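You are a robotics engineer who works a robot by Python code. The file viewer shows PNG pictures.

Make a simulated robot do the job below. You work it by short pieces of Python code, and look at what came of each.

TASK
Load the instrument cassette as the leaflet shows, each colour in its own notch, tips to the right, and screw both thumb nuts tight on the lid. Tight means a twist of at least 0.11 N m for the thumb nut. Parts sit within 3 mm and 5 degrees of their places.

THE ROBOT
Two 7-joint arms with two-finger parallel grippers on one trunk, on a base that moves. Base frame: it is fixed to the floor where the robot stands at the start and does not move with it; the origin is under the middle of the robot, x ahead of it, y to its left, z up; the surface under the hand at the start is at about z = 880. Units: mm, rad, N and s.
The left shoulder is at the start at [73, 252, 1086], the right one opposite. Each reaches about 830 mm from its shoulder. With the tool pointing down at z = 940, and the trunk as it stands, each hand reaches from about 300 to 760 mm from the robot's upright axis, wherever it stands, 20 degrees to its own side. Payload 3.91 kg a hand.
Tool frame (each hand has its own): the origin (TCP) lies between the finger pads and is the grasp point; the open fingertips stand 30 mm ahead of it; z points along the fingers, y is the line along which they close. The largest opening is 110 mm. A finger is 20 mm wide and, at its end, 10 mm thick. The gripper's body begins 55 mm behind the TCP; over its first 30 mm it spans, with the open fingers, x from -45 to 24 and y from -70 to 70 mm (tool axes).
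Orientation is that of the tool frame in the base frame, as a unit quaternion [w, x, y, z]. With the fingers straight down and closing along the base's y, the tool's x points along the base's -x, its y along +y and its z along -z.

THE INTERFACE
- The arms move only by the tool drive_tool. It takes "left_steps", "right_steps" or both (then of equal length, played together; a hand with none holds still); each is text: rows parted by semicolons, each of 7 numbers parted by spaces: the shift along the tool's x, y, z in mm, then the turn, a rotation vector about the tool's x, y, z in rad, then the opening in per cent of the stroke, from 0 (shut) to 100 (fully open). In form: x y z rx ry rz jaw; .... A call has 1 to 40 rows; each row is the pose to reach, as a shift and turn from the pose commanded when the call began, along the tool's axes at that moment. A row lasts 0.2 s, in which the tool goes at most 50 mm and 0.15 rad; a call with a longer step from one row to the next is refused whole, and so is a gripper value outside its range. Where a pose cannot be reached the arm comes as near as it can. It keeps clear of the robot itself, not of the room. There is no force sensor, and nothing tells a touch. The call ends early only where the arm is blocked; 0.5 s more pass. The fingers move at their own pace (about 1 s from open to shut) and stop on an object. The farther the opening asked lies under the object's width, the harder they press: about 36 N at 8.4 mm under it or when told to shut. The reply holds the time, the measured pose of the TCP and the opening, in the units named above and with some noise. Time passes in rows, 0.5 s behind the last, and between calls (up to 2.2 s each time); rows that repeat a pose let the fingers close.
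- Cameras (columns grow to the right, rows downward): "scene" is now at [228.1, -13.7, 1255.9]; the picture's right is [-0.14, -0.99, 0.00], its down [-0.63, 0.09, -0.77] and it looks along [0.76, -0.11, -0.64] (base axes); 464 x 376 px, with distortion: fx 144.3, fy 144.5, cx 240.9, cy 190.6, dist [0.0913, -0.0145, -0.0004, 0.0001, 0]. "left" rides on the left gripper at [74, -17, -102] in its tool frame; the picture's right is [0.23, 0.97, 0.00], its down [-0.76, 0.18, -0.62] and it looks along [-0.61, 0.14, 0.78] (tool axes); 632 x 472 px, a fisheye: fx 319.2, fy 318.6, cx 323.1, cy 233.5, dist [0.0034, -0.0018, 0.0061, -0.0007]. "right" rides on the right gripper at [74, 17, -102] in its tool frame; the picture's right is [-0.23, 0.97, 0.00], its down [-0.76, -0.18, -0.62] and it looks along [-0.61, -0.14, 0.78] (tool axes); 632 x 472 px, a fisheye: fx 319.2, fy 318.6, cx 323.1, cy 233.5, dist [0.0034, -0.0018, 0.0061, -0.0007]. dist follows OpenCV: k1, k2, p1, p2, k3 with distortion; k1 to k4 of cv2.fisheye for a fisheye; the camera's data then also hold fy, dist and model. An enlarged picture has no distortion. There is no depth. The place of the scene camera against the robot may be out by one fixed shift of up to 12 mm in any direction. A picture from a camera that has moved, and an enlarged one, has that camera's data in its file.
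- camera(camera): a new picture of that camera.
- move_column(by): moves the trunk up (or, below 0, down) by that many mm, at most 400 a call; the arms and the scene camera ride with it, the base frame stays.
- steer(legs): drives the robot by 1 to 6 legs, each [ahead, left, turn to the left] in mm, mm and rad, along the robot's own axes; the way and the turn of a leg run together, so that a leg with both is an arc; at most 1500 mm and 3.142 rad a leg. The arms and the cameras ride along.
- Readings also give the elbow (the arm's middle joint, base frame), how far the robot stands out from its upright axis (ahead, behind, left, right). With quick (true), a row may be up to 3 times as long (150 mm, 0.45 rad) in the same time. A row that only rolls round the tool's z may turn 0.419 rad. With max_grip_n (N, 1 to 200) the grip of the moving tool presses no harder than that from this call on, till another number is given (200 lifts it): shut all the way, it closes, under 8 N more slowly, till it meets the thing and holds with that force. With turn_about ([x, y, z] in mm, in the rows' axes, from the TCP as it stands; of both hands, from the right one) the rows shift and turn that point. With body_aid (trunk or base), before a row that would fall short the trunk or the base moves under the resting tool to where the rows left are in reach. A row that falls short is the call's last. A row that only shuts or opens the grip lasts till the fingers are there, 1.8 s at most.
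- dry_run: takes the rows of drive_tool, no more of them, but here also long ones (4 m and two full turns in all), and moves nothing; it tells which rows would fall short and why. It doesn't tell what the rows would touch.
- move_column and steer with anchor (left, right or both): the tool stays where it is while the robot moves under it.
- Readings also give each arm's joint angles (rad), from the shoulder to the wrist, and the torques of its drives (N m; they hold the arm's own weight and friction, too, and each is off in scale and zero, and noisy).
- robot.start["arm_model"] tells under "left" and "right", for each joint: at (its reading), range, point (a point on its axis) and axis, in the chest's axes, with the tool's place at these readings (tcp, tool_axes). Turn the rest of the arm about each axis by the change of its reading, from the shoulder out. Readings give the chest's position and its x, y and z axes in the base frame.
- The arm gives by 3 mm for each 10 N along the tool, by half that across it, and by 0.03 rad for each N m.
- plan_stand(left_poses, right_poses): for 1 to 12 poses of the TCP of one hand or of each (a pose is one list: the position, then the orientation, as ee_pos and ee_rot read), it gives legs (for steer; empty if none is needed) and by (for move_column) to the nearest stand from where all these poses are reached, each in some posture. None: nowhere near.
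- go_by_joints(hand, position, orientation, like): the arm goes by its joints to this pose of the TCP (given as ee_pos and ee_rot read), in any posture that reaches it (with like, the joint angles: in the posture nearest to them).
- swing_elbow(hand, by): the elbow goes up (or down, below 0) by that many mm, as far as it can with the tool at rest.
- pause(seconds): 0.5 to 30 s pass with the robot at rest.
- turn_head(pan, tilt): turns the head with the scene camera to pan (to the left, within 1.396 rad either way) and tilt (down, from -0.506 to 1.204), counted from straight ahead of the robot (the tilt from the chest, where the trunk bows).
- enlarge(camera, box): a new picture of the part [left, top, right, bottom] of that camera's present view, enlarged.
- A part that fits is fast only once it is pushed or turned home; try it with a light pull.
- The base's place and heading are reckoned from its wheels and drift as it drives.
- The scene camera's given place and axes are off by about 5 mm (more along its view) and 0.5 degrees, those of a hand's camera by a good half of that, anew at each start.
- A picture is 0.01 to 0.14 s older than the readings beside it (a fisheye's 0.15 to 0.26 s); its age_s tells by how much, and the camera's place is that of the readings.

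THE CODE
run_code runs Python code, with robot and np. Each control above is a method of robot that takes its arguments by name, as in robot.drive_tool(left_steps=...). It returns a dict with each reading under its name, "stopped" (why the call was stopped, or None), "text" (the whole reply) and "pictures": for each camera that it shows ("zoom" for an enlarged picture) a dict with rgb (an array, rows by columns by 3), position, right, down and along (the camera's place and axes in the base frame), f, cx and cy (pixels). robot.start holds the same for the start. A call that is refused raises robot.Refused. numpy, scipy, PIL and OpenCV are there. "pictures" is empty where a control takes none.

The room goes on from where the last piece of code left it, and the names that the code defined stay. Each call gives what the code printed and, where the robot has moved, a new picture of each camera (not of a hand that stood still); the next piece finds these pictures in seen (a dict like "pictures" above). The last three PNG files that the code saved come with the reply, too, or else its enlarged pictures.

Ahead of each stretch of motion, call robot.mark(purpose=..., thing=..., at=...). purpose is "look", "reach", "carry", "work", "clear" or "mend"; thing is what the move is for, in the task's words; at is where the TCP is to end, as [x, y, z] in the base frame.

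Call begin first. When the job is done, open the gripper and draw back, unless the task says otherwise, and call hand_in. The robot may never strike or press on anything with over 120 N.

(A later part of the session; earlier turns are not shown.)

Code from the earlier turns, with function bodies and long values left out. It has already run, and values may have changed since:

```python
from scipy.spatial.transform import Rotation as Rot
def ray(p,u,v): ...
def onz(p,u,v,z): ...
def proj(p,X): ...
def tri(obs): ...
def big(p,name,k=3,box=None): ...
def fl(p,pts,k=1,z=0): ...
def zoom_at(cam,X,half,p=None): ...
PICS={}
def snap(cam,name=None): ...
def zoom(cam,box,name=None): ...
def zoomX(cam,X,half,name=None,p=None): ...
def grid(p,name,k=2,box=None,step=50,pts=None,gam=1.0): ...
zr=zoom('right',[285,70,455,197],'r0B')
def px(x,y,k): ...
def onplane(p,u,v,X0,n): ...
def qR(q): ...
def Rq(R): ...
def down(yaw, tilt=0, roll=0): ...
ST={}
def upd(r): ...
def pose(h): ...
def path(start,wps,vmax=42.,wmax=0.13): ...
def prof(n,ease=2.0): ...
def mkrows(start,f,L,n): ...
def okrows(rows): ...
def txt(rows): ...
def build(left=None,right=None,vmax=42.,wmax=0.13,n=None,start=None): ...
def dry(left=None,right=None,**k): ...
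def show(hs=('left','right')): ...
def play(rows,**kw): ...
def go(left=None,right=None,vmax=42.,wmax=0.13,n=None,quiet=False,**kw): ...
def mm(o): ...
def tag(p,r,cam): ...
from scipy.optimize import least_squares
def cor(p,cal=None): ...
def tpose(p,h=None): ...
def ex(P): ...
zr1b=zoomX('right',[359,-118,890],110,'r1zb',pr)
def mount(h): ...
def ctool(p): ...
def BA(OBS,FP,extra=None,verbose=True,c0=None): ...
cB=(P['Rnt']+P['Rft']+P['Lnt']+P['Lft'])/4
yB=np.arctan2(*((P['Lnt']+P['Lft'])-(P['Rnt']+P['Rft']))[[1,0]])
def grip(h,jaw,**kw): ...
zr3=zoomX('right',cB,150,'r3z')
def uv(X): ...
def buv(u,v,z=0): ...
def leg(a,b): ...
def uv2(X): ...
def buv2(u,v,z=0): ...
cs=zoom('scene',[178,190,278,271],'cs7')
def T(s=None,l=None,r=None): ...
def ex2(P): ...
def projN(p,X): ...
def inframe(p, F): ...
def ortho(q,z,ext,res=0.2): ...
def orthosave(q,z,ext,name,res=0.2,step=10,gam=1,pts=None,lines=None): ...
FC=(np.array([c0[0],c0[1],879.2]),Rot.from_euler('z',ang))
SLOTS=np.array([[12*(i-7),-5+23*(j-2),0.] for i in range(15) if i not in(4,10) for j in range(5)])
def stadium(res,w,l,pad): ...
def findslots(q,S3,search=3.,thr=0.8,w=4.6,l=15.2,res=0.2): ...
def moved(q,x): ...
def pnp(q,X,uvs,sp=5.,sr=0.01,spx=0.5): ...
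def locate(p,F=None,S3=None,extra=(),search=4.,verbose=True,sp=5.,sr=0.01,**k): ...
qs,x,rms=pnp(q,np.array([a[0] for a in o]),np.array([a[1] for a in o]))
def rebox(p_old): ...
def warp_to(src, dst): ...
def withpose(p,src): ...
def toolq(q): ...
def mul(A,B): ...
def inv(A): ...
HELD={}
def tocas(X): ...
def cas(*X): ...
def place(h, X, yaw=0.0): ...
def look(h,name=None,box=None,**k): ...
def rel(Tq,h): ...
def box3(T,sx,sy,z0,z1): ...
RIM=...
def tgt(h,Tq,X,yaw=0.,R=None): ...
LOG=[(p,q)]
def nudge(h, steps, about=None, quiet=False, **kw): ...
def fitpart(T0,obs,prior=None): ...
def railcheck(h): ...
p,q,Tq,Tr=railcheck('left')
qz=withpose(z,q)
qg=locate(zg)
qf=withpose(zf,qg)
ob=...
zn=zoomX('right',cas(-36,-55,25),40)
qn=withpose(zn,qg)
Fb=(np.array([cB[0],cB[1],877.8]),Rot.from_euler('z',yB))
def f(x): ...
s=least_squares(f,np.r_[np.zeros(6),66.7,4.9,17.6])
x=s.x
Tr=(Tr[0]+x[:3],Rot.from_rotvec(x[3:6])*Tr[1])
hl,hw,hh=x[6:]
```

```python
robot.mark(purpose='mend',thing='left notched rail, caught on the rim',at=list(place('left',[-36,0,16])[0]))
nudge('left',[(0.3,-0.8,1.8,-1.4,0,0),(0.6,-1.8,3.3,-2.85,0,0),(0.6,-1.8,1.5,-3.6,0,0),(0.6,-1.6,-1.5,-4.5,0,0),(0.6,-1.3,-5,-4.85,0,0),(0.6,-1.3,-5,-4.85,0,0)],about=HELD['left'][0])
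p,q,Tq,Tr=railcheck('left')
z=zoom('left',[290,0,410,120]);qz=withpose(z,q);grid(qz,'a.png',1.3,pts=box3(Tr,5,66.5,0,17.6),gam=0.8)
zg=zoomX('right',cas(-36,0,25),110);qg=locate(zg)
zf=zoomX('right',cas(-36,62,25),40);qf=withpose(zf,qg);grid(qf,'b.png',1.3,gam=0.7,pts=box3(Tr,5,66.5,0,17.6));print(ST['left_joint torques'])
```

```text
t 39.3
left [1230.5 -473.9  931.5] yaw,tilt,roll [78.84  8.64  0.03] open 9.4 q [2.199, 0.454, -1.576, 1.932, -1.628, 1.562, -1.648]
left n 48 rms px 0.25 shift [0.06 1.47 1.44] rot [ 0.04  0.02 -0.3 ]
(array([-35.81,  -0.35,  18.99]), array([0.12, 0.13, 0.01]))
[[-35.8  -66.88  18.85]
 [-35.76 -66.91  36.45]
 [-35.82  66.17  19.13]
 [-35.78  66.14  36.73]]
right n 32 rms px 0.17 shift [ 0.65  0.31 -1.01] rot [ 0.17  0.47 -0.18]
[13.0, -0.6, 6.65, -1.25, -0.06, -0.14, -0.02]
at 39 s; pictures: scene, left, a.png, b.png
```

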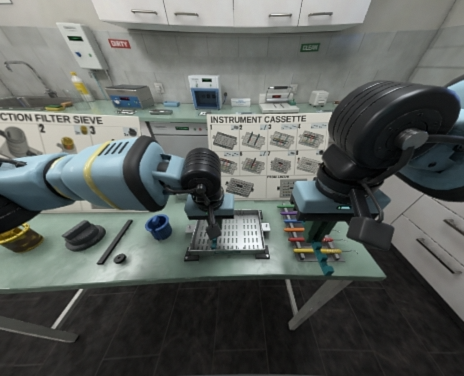

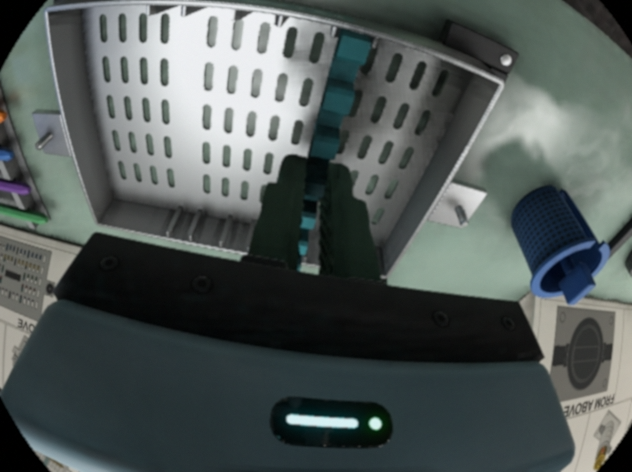

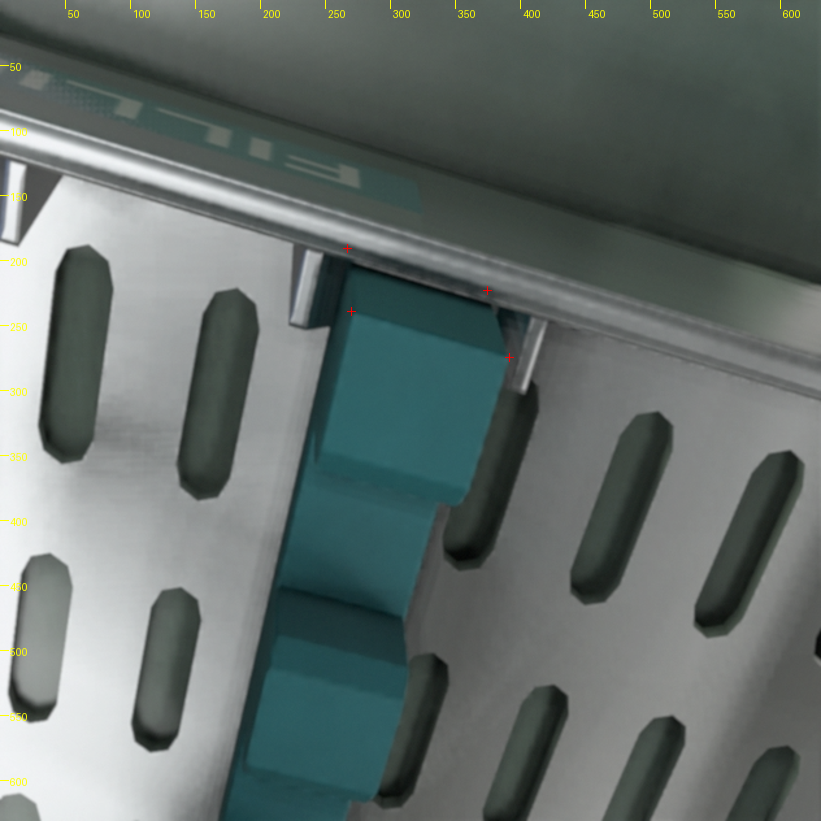

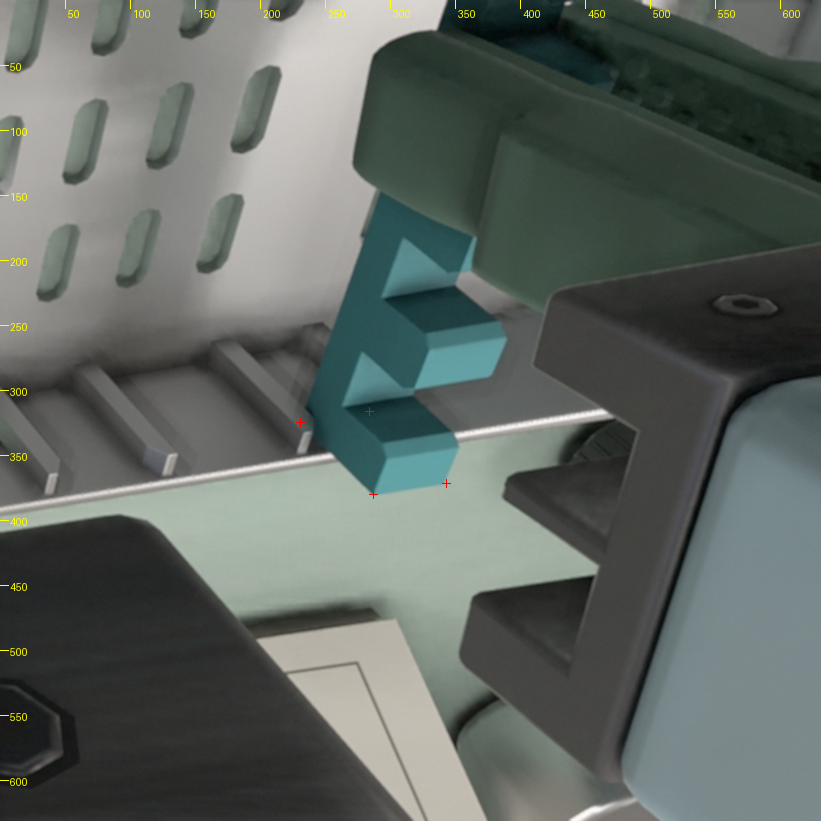

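```python
robot.mark(purpose='work',thing='left notched rail',at=list(place('left',[-36,0,0])[0]))
nudge('left',[(0,0.1,-3),(0,0.3,-8),(0,0.4,-13),(0,0.4,-17),(0,0.4,-19),(0,0.4,-19),(0,0.4,-19)])
p,q,Tq,Tr=railcheck('left')
z=zoom('left',[290,0,410,120]);qz=withpose(z,q);grid(qz,'a.png',1.3,pts=box3(Tr,5,66.5,0,17.6),gam=0.8)
zg=zoomX('right',cas(-36,0,25),110);qg=locate(zg)
zf=zoomX('right',cas(-36,62,15),40);qf=withpose(zf,qg);grid(qf,'b.png',1.3,gam=0.7,pts=box3(Tr,5,66.5,0,17.6));print(ST['left_joint torques'])
```

```text
t 40.8
left [1231.9 -473.2  915.9] yaw,tilt,roll [78.86  9.22 -0.16] open 9.4 q [2.173, 0.454, -1.597, 1.939, -1.674, 1.539, -1.639]
left n 39 rms px 0.35 shift [ 0.55  2.09 -0.13] rot [-0.31  0.06 -0.24]
(array([-35.79,   0.36,  -0.07]), array([ 0.27,  0.07, -0.02]))
[[-35.82 -66.16  -0.38]
 [-35.8  -66.24  17.22]
 [-35.76  66.89   0.24]
 [-35.74  66.81  17.84]]
right n 30 rms px 0.11 shift [ 0.48  0.2  -1.09] rot [ 0.21  0.45 -0.18]
[10.89, -0.59, 5.26, -0.32, 0.6, -0.28, -0.05]
at 41 s; pictures: scene, left, a.png, b.png
```

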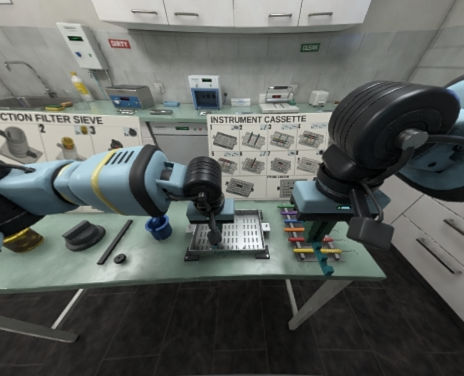

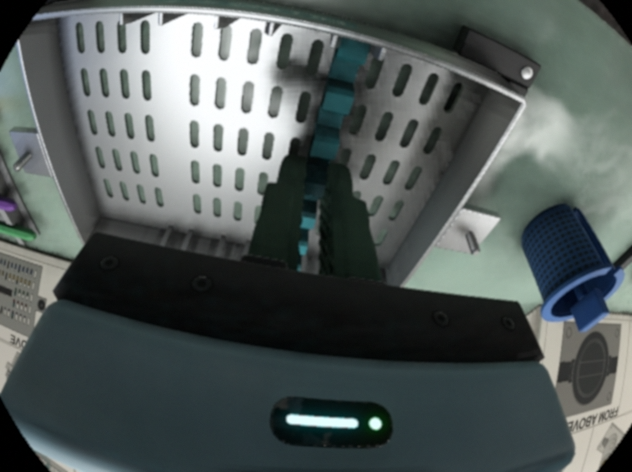

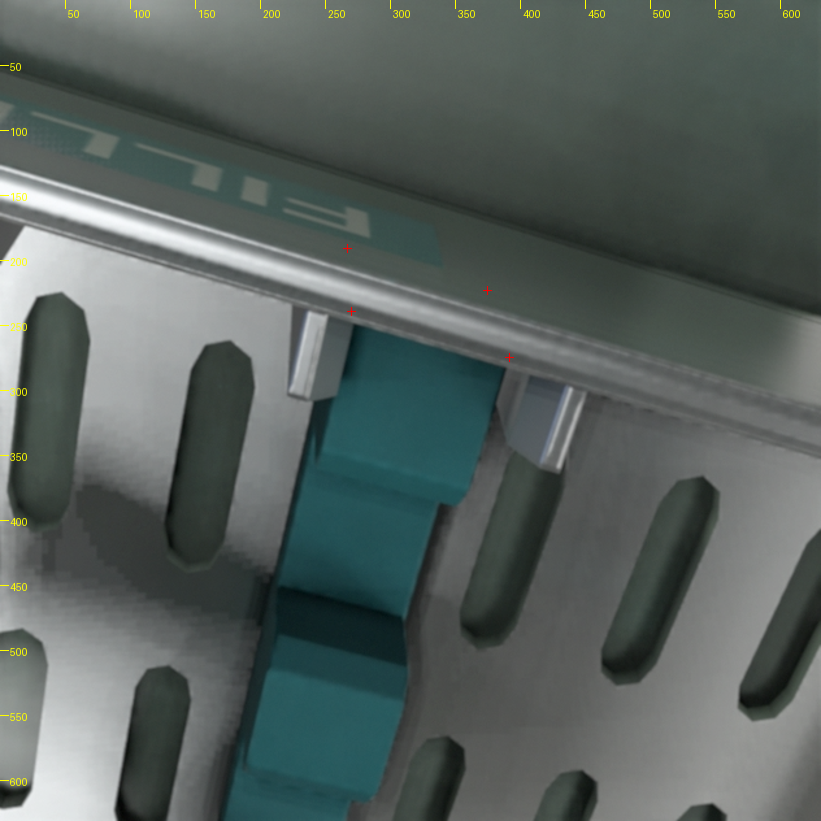

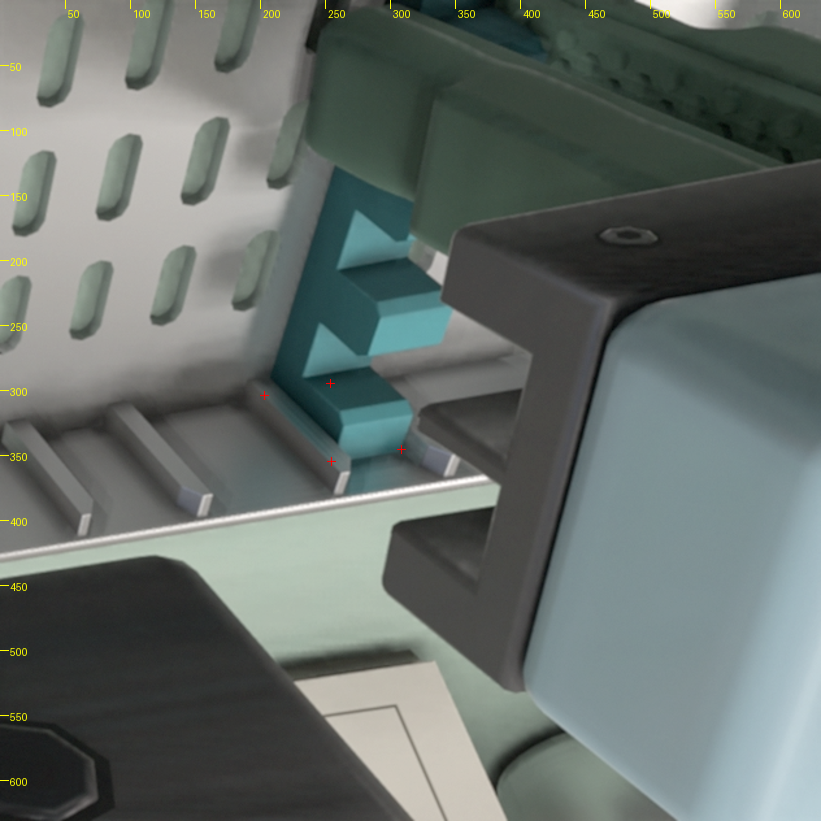

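```python
hl=66.5
def settle(rows,k=1): return {h:np.vstack([v]+[v[-1:]]*k) for h,v in rows.items()}
def go(left=None,right=None,vmax=42.,wmax=0.13,n=None,quiet=False,rest=1,**kw):
    rows=settle(build(left,right,vmax,wmax,n),rest);r=play(rows,**kw)
    if not quiet: print('t',ST['time'],'rows',len(list(rows.values())[0]));show(rows.keys())
    return r
def cdown(yaw=0,tilt=0,roll=0): return down(FC[1].as_euler('xyz')[2]+np.pi/2+yaw,tilt,roll)
def placeR(h,X,R): return mul(mul(FC,(np.array(X,float),R)),inv(HELD[h]))
def Rx(d): return Rot.from_euler('x',d,degrees=True)
robot.mark(purpose='clear',thing='left notched rail',at=list(cas(-175,-55,150)))
nudge('left',[(0,0,1.5,0,0,0,12),(0,0,2,0,0,0,22)],quiet=True)
pl_,Rl_=pose('left');pr_,Rr_=pose('right')
pT,RT=placeR('right',[36,0.5,33],Rx(2))
L=[(pl_+[0,0,45],Rl_,25),(cas(-90,-25,125),cdown(0,0.2),30),(cas(-175,-55,150),cdown(0,0.2),30)]
Rr=[(pr_+0.15*(pT-pr_)*[1,1,0],Rr_,0,14),(pT+0.22*(pr_-pT)*[1,1,0]+[0,0,35],RT,0),(pT,RT,0,25)]
rows=build(L,Rr)
print([round(float(np.linalg.norm(pl_+Rl_.apply(a[:3])-pr_-Rr_.apply(b[:3])))) for a,b in zip(rows['left'],rows['right'])])
d=dry(L,Rr)
if 'short' not in d['text']:
    robot.mark(purpose='carry',thing='right notched rail',at=list(pT))
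    go(L,Rr)
    p,q,Tq,Tr=railcheck('right');grid(q,'a.png',1.8,pts=box3(Tr,5,hl,0,17.6)+RIM,gam=0.8)
```

```text
[255, 237, 218, 199, 185, 186, 203, 223, 233]
9 rows: every row is in reach
t 43.7 rows 10
left [1086.3 -500.4 1030. ] yaw,tilt,roll [78.57 11.65  0.11] open 32.9 q [2.367, 0.899, -1.405, 2.241, -1.412, 1.717, -1.773]
right [1303.1 -485.7  946.8] yaw,tilt,roll [78.55  2.35  0.15] open 8.9 q [2.218, 0.253, -1.552, 1.7, -1.497, 1.595, -1.703]
right n 41 rms px 0.20 shift [ 1.82 -1.76  0.64] rot [ 0.21  0.26 -0.12]
(array([37.55,  0.95, 36.05]), array([ 2.23,  0.25, -0.31]))
[[ 37.18 -65.5   33.46]
 [ 37.25 -66.18  51.05]
 [ 37.91  67.4   38.63]
 [ 37.99  66.71  56.22]]
at 44 s; pictures: scene, right, left, a.png
```

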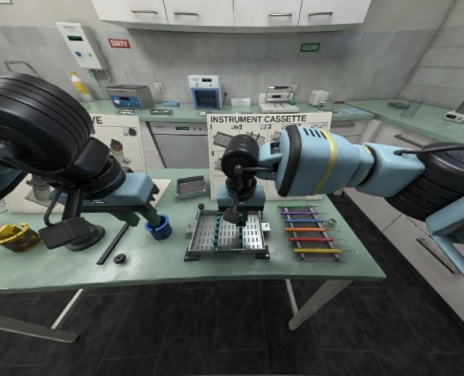

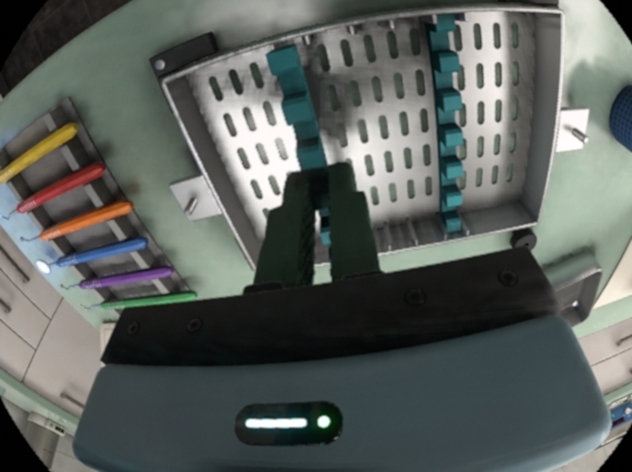

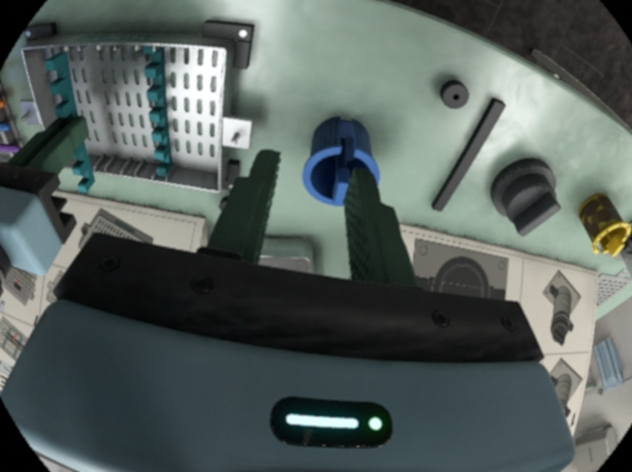

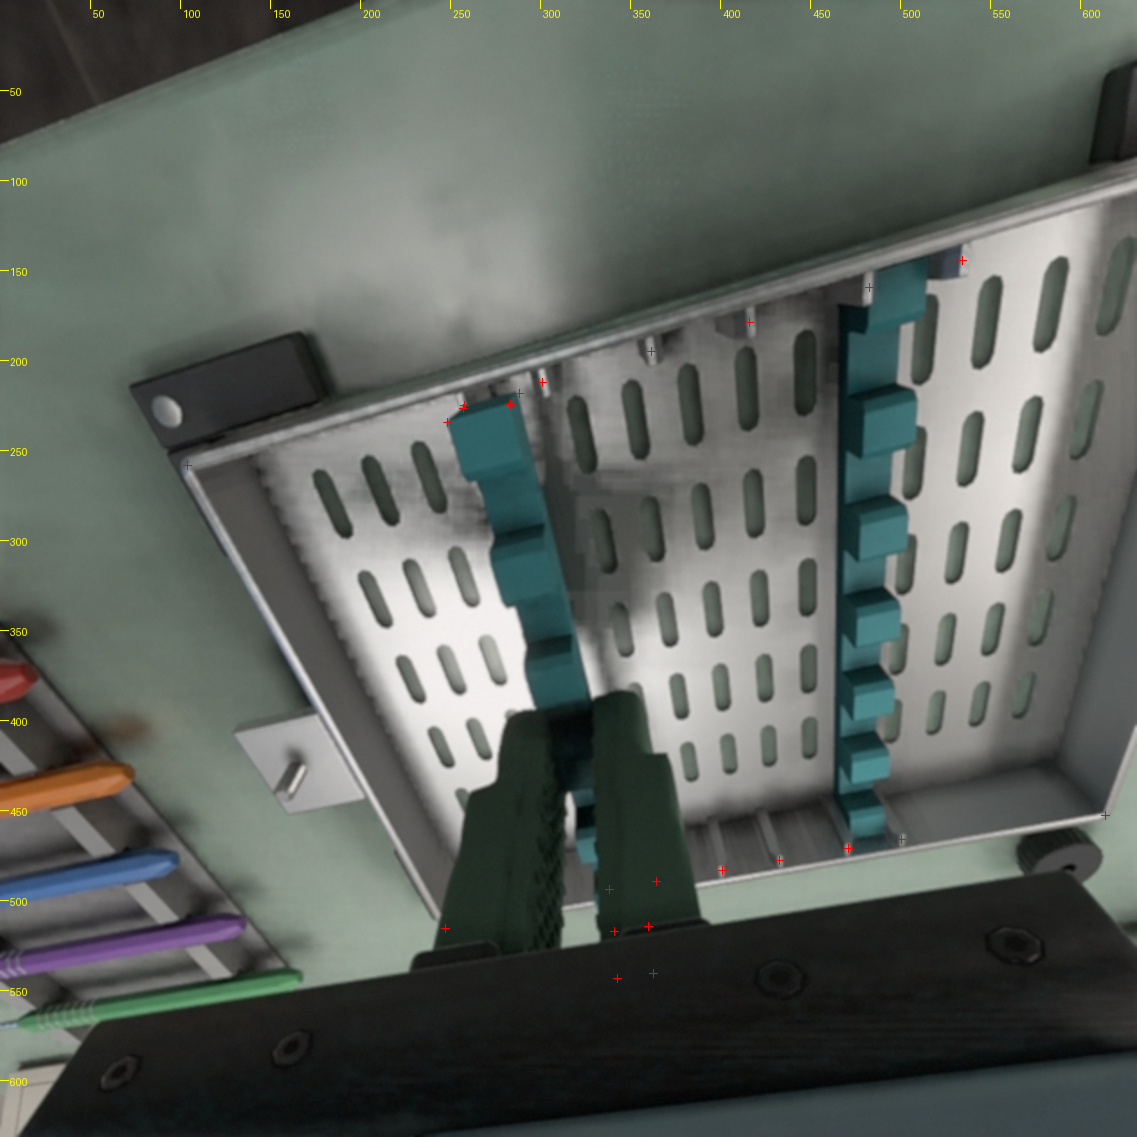

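```python
def delta(Tnow,X,R):  # nudge numbers that take a part from Tnow to (X,R)
    return list(np.array(X)-Tnow[0])+list(np.degrees((R*Tnow[1].inv()).as_rotvec()))
d1=delta(Tr,[36,0.6,30.5],Rx(2.2));d2=delta(Tr,[36,0.6,25.2],Rx(2.2))
nudge('right',[d1,d2,d2,d2],about=HELD['right'][0])
p,q,Tq,Tr=railcheck('right')
z=zoom('right',[230,0,350,120]);qz=withpose(z,q);grid(qz,'a.png',1.3,pts=box3(Tr,5,66.5,0,17.6),gam=0.8)
zg=zoomX('left',cas(0,0,15),110);qg=locate(zg);LOG.append((zg,qg))
zf=zoomX('left',cas(36,62,25),40);qf=withpose(zf,qg);grid(qf,'b.png',1.3,gam=0.7,pts=box3(Tr,5,66.5,0,17.6));print(ST['right_joint torques'])
```

```text
t 44.6
right [1301.5 -485.5  936.5] yaw,tilt,roll [78.97  2.71 -0.31] open 8.9 q [2.203, 0.246, -1.567, 1.707, -1.522, 1.585, -1.702]
right n 40 rms px 0.22 shift [ 0.27 -0.1  -0.99] rot [ 0.07  0.17 -0.14]
(array([35.27,  1.63, 23.32]), array([ 2.49, -0.21,  0.21]))
[[ 35.53 -64.81  20.43]
 [ 35.46 -65.57  38.01]
 [ 35.01  68.06  26.22]
 [ 34.95  67.3   43.8 ]]
left n 39 rms px 0.26 shift [-0.46  2.81  0.13] rot [-0.36 -0.02 -0.05]
[17.57, 1.57, 6.66, -0.37, 0.16, 0.11, -0.04]
at 45 s; pictures: scene, right, a.png, b.png
```

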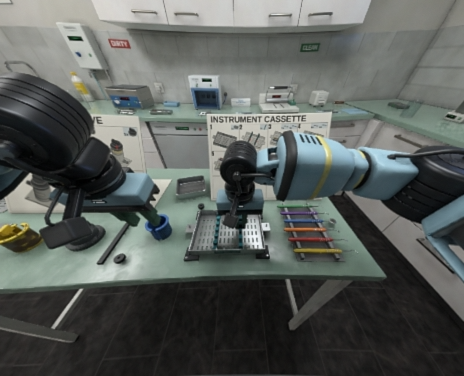

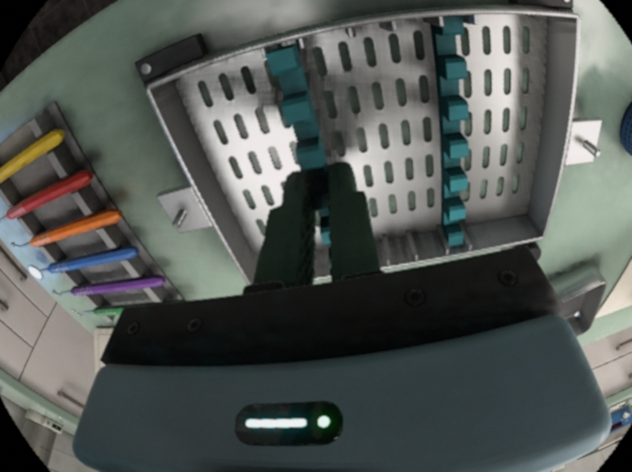

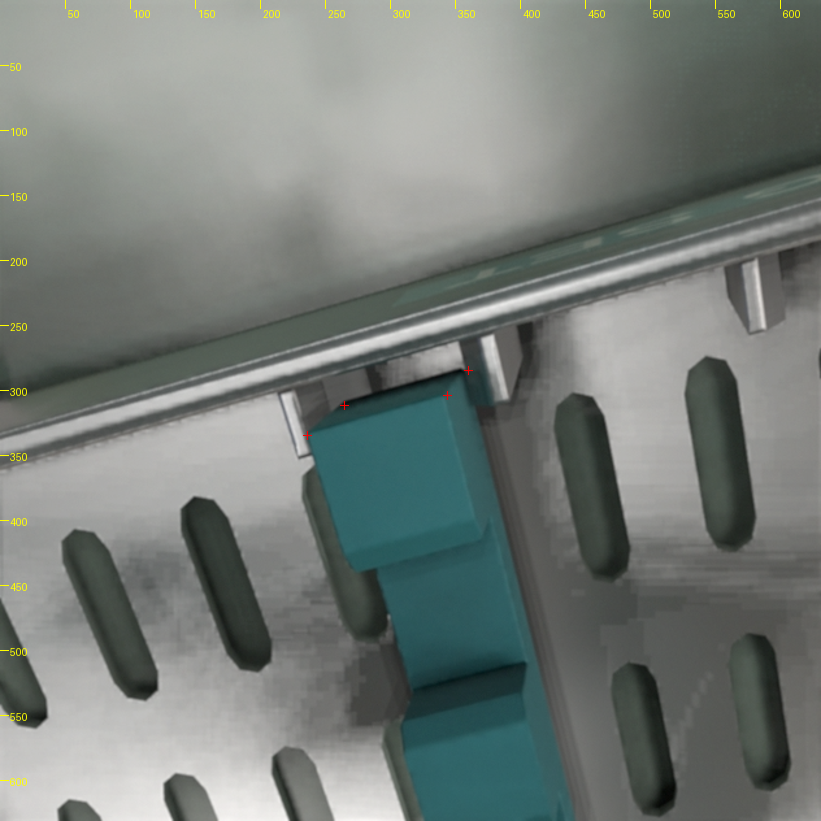

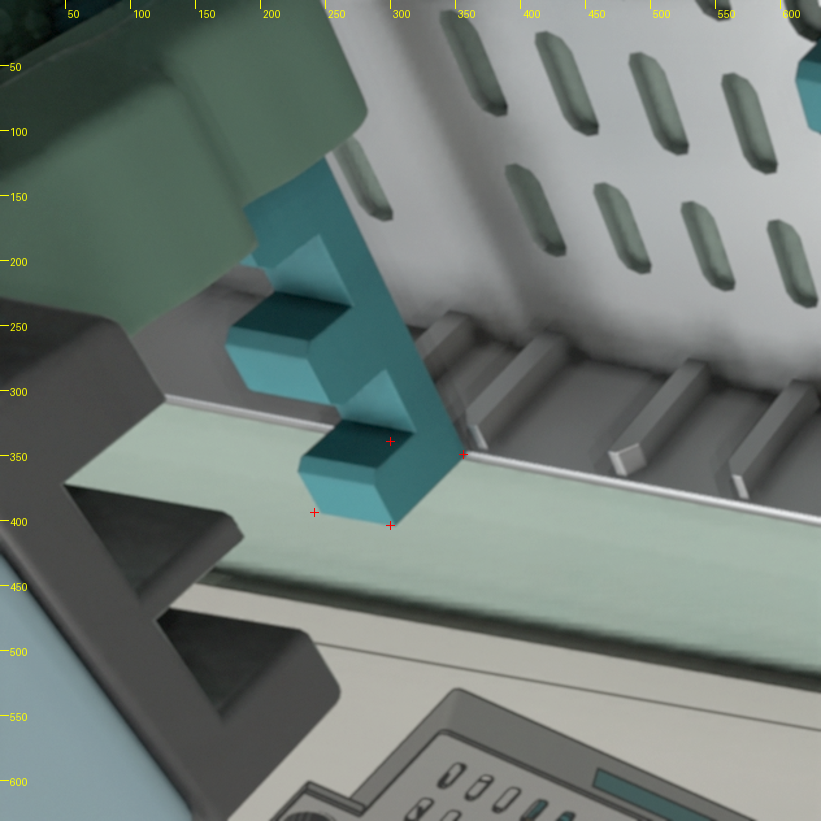

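```python
nudge('right',[(0.3,-1.2,1,0,0,0),(0.6,-2.5,1,-0.4,0,-0.1),(0.6,-2.5,-0.5,-1.2,0,-0.2),(0.6,-2.3,-3,-2,0.1,-0.2),(0.6,-2.0,-6.5,-2.5,0.2,-0.2),(0.6,-2.0,-6.5,-2.5,0.2,-0.2),(0.6,-2.0,-6.5,-2.5,0.2,-0.2)],about=HELD['right'][0])
p,q,Tq,Tr=railcheck('right')
zf=zoomX('left',cas(36,62,25),40);qf=withpose(zf,qg);grid(qf,'b.png',1.3,gam=0.7,pts=box3(Tr,5,66.5,0,17.6));print(ST['right_joint torques'])
z=zoom('right',[230,0,350,120]);qz=withpose(z,q);grid(qz,'a.png',1.3,pts=box3(Tr,5,66.5,0,17.6),gam=0.8)
```

```text
t 46.1
right [1302.5 -487.9  926.8] yaw,tilt,roll [78.97 -0.12  0.4 ] open 8.9 q [2.178, 0.25, -1.564, 1.684, -1.494, 1.583, -1.724]
right n 38 rms px 0.26 shift [ 0.11  0.42 -0.01] rot [ 0.3   0.31 -0.19]
(array([36.08, -0.41, 14.98]), array([-0.23,  0.37,  0.12]))
[[ 36.23 -66.91  15.25]
 [ 36.34 -66.84  32.85]
 [ 35.94  66.09  14.71]
 [ 36.05  66.16  32.31]]
[18.49, 0.46, 8.06, -0.83, 0.13, 0.18, -0.12]
at 46 s; pictures: scene, right, b.png, a.png
```

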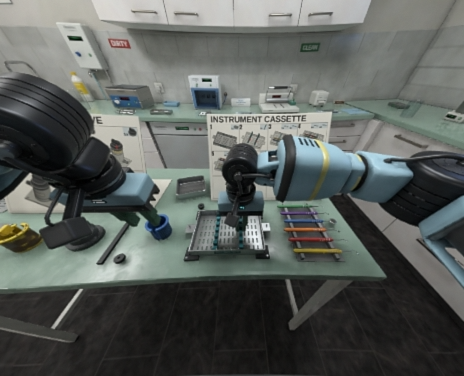

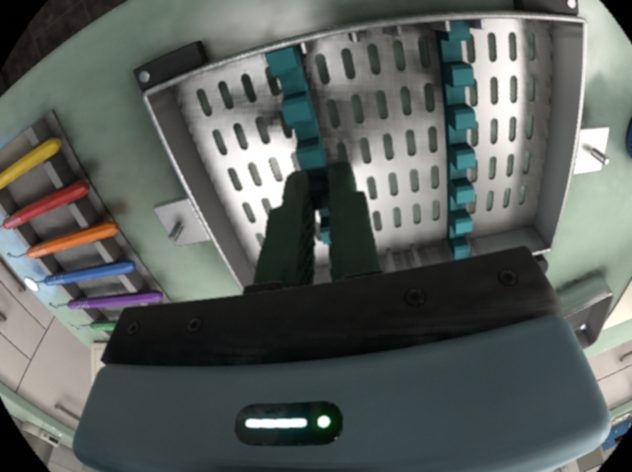

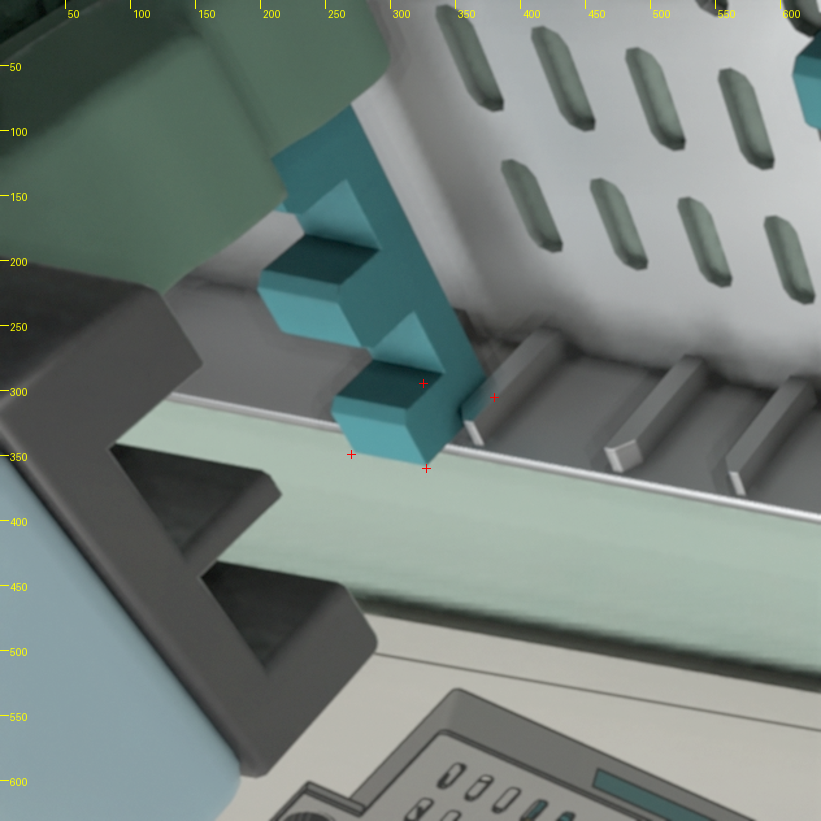

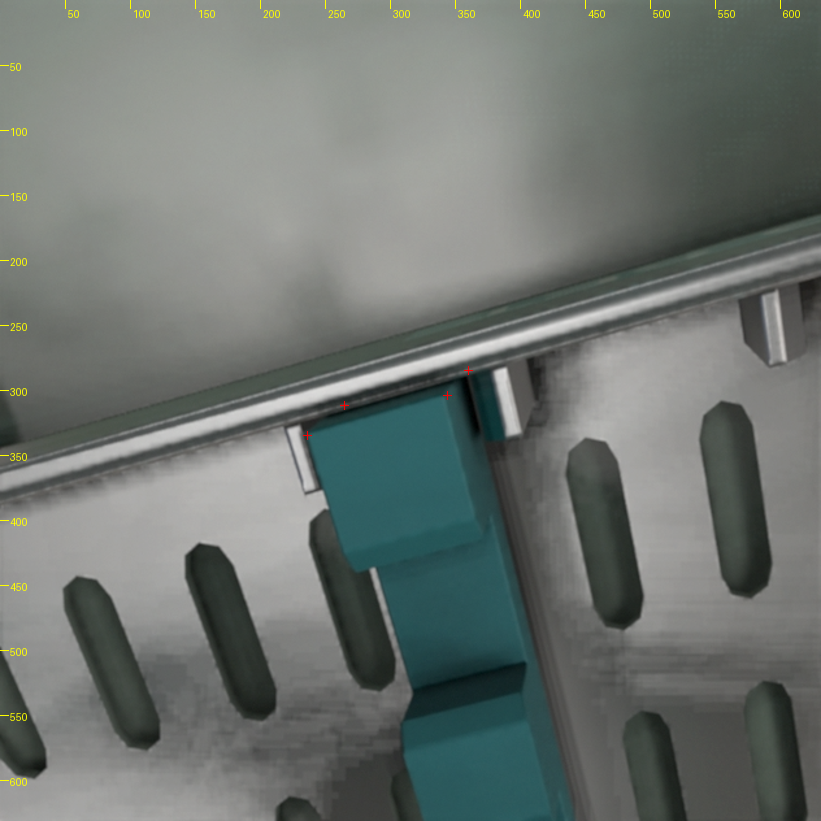

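```python
robot.mark(purpose='work',thing='right notched rail',at=list(place('right',[36,0,0])[0]))
nudge('right',[(0,0.2,-4),(0,0.4,-10),(0,0.4,-15),(0,0.4,-17.5),(0,0.4,-17.5),(0,0.4,-17.5)])
p,q,Tq,Tr=railcheck('right');qR_=q
zg=zoomX('left',cas(0,0,15),110);qg=locate(zg);LOG.append((zg,qg))
grid(qg,'a.png',1.6,gam=0.7,pts=box3(Tr,5,66.5,0,17.6));print(ST['right_joint torques'])
si=zoom('scene',[270,195,350,270],'si');grid(si,'b.png',2.7)
ri=zoom('right',[0,110,190,350],'ri');grid(ri,'c.png',2)
```

```text
t 47.4
right [1301.9 -486.   913.9] yaw,tilt,roll [78.88  0.15  0.18] open 8.9 q [2.155, 0.25, -1.58, 1.684, -1.524, 1.564, -1.724]
right n 36 rms px 0.27 shift [ 0.79 -1.06 -0.38] rot [ 0.29  0.3  -0.37]
(array([35.65,  0.37,  0.5 ]), array([ 0.16,  0.43, -0.05]))
[[ 35.59 -66.13   0.31]
 [ 35.72 -66.18  17.91]
 [ 35.71  66.87   0.69]
 [ 35.84  66.82  18.29]]
left n 36 rms px 0.27 shift [-0.99  3.06  0.9 ] rot [-0.4  -0.   -0.12]
[16.04, 0.46, 5.8, -0.66, 0.16, 0.05, -0.02]
at 47 s; pictures: scene, right, a.png, b.png, c.png
```

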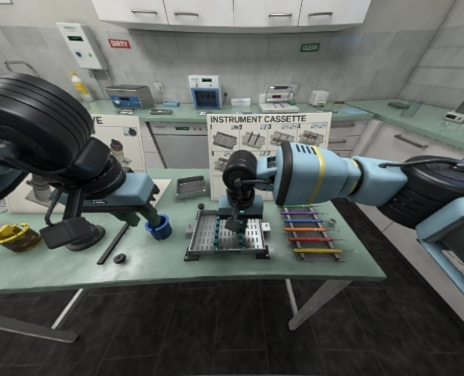

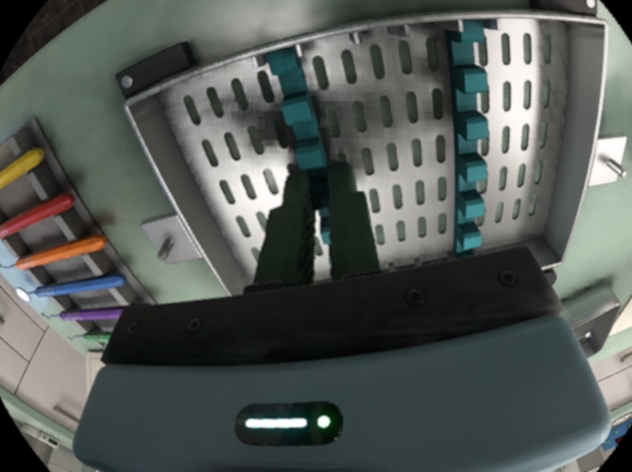

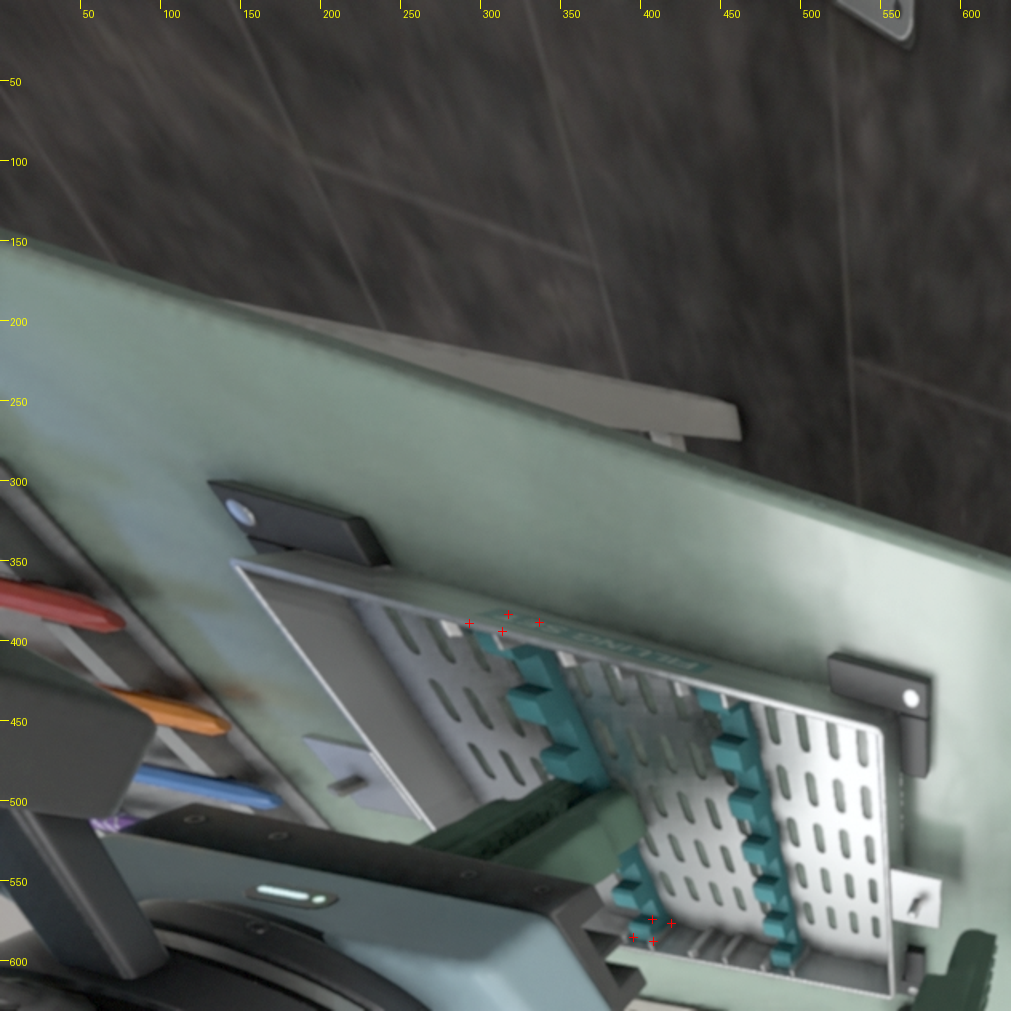

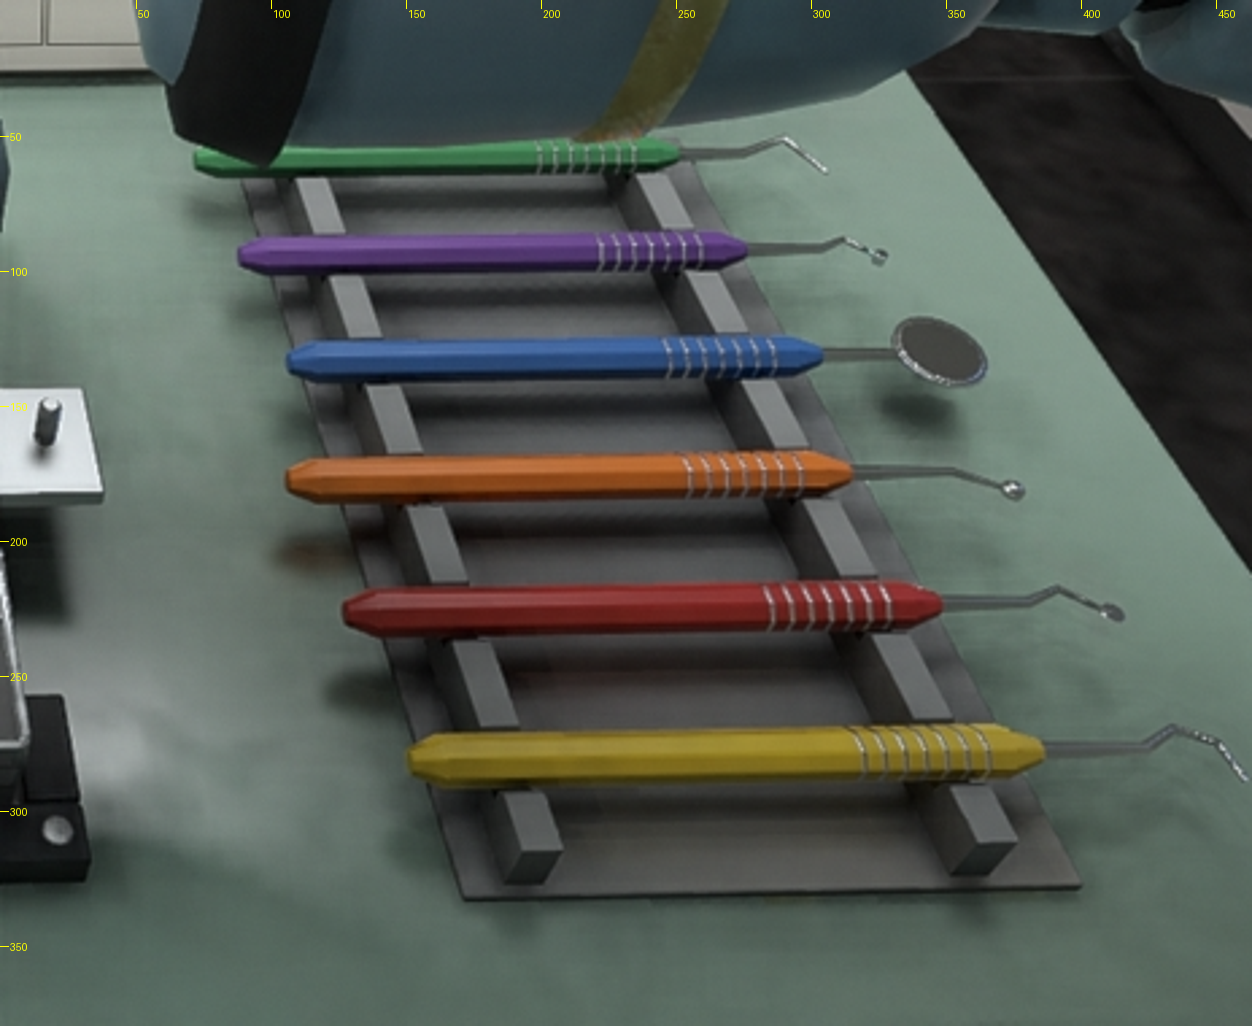

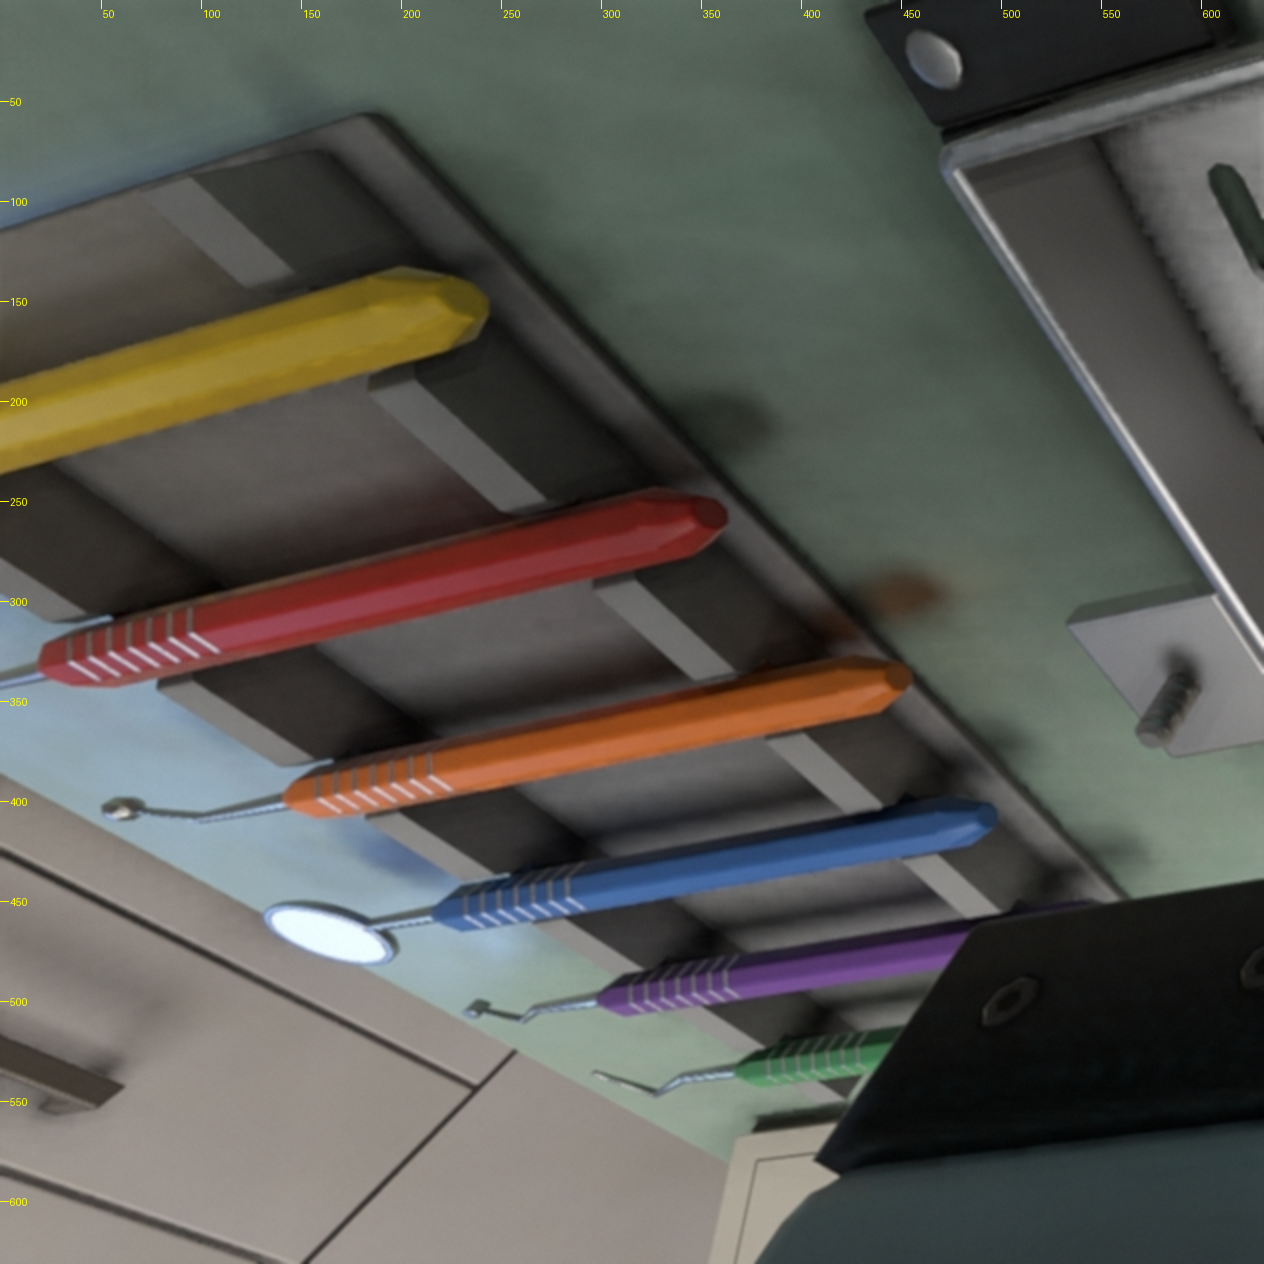

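```python
zfing=zoom('right',[230,140,410,320],'rfing')
qq=cor(zfing);Tt=toolq(qq)
# frame whose x = tool y, y = -tool z, z = tool x ... view on the fingers' near face
Ff=mul(Tt,(np.zeros(3),Rot.from_matrix(np.array([[0,0,-1],[1,0,0],[0,-1,0.]]))))
print(np.linalg.det(np.array([[0,0,-1],[1,0,0],[0,-1,0.]])))
orthosave(inframe(qq,Ff),-10,(-35,35,-35,30),'a.png',res=0.06,step=5,gam=0.5)
# the head camera against the cassette
sc=zoom('scene',[178,190,278,271],'sc9')
def scenecal(p):
    q=inframe(cor(p),FC);return q
D=None
print(inframe(cor(cs),FC)['position'],qs['position'],inframe(cor(sc),FC)['position'])
def like(p,pref,qref):
    # apply to p the correction that took pref to qref
    a=inframe(cor(pref),FC);Ma=np.c_[a['right'],a['down'],a['along']];Mb=np.c_[qref['right'],qref['down'],qref['along']]
    dR=Rot.from_matrix(Mb@Ma.T).as_rotvec();return moved(inframe(cor(p),FC),np.r_[qref['position']-a['position'],dR])
o=findslots(like(sc,cs,qs),SLOTS,3);qsc,x,rms=pnp(like(sc,cs,qs),np.array([a[0] for a in o]),np.array([a[1] for a in o]),1.5,0.004);print(len(o),x,rms)
qsi=withpose(si,qsc);qri=withpose(ri,qR_)
pts={'yellow':((408,761),(1044,749),(466,313),None),'red':((343,611),(942,604),(709,516),(42,668)),'orange':((287,481),(853,471),(898,680),(287,800)),'blue':((287,364),(823,354),(985,820),(436,915)),'purple':((238,258),(748,248),None,(600,1002)),'green':((193,161),(680,153),None,(737,1073))}
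for k,(a,b,c,d) in pts.items():
    print(k,tri([(qsi,*px(*a,2.7)),(qri,*px(*c,2))]) if c else None,tri([(qsi,*px(*b,2.7)),(qri,*px(*d,2))]) if d else None)
```

```text
1.0
[  31.22 -255.64  385.02] [  31.25 -262.38  388.22] [  31.3  -256.04  384.92]
31 [-0.21  0.17  0.2  -0.    0.   -0.  ] 0.1085901830772104
yellow (array([174.74, -67.05,  14.3 ]), array([0.8, 0.8])) None
red (array([170.06, -35.87,  14.88]), array([0., 0.])) (array([293.39, -37.07,  15.52]), array([0.1, 0.1]))
orange (array([166.46,  -3.86,  14.45]), array([0.1, 0.1])) (array([289.89,  -4.82,  15.37]), array([0.3, 0.3]))
blue (array([173.86,  27.2 ,  15.33]), array([0.4, 0.4])) (array([297.78,  27.2 ,  15.17]), array([0.1, 0.1]))
purple None (array([293.9 ,  59.37,  15.25]), array([0., 0.]))
green None (array([289.96,  91.26,  15.14]), array([0., 0.]))
at 47 s; pictures: a.png
```

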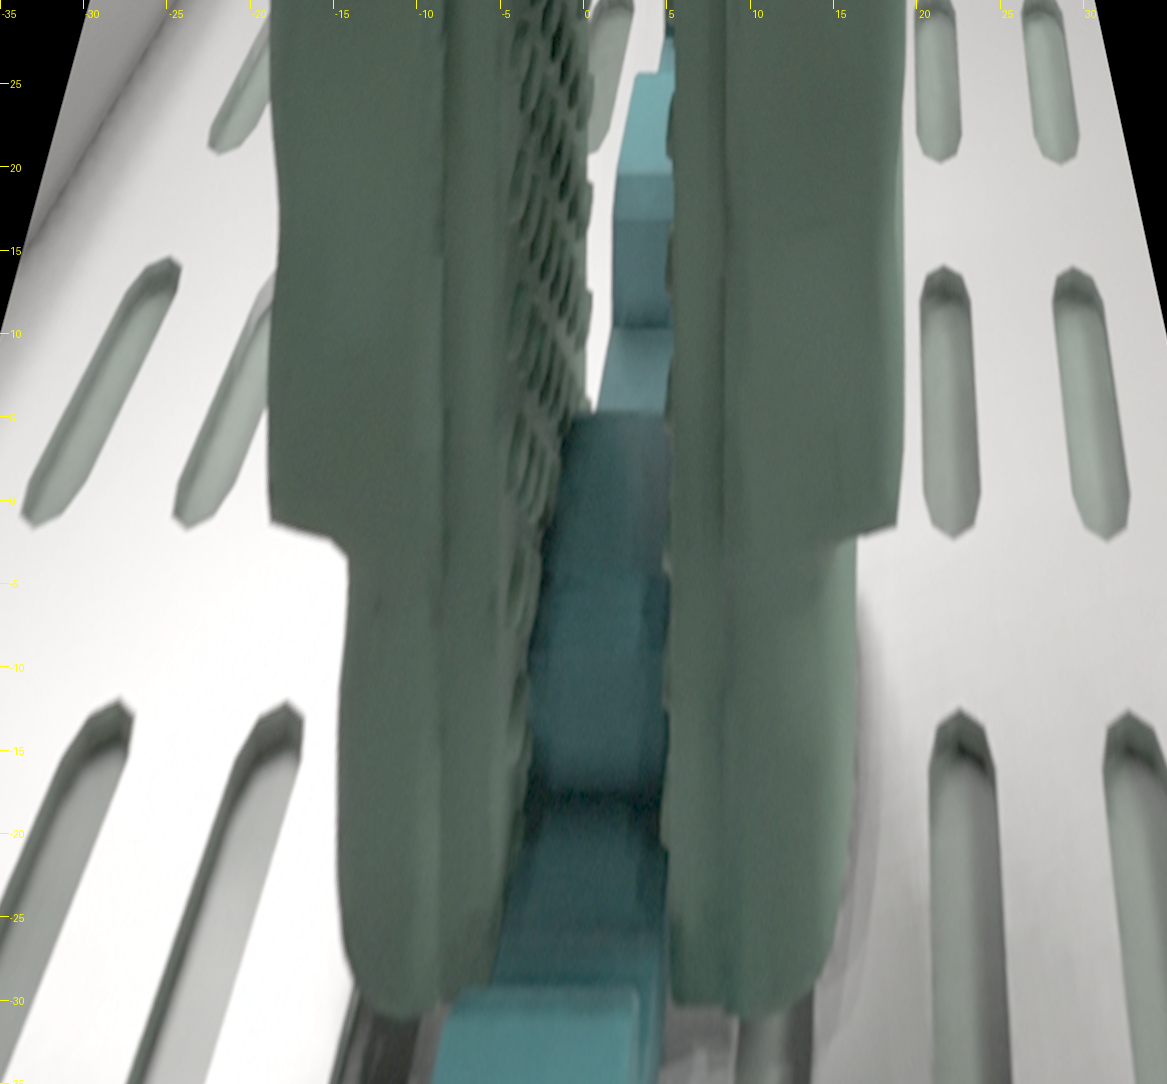

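```python
grid(PICS['lf2'],'a.png',7.5,box=(232,118,396,242),step=10)
grid(PICS['lf1'],'b.png',7.5,box=(214,272,378,380),step=10)
grid(PICS['lf1'],'c.png',7.5,box=(45,272,209,380),step=10)
```

```text
at 47 s; pictures: a.png, b.png, c.png
```

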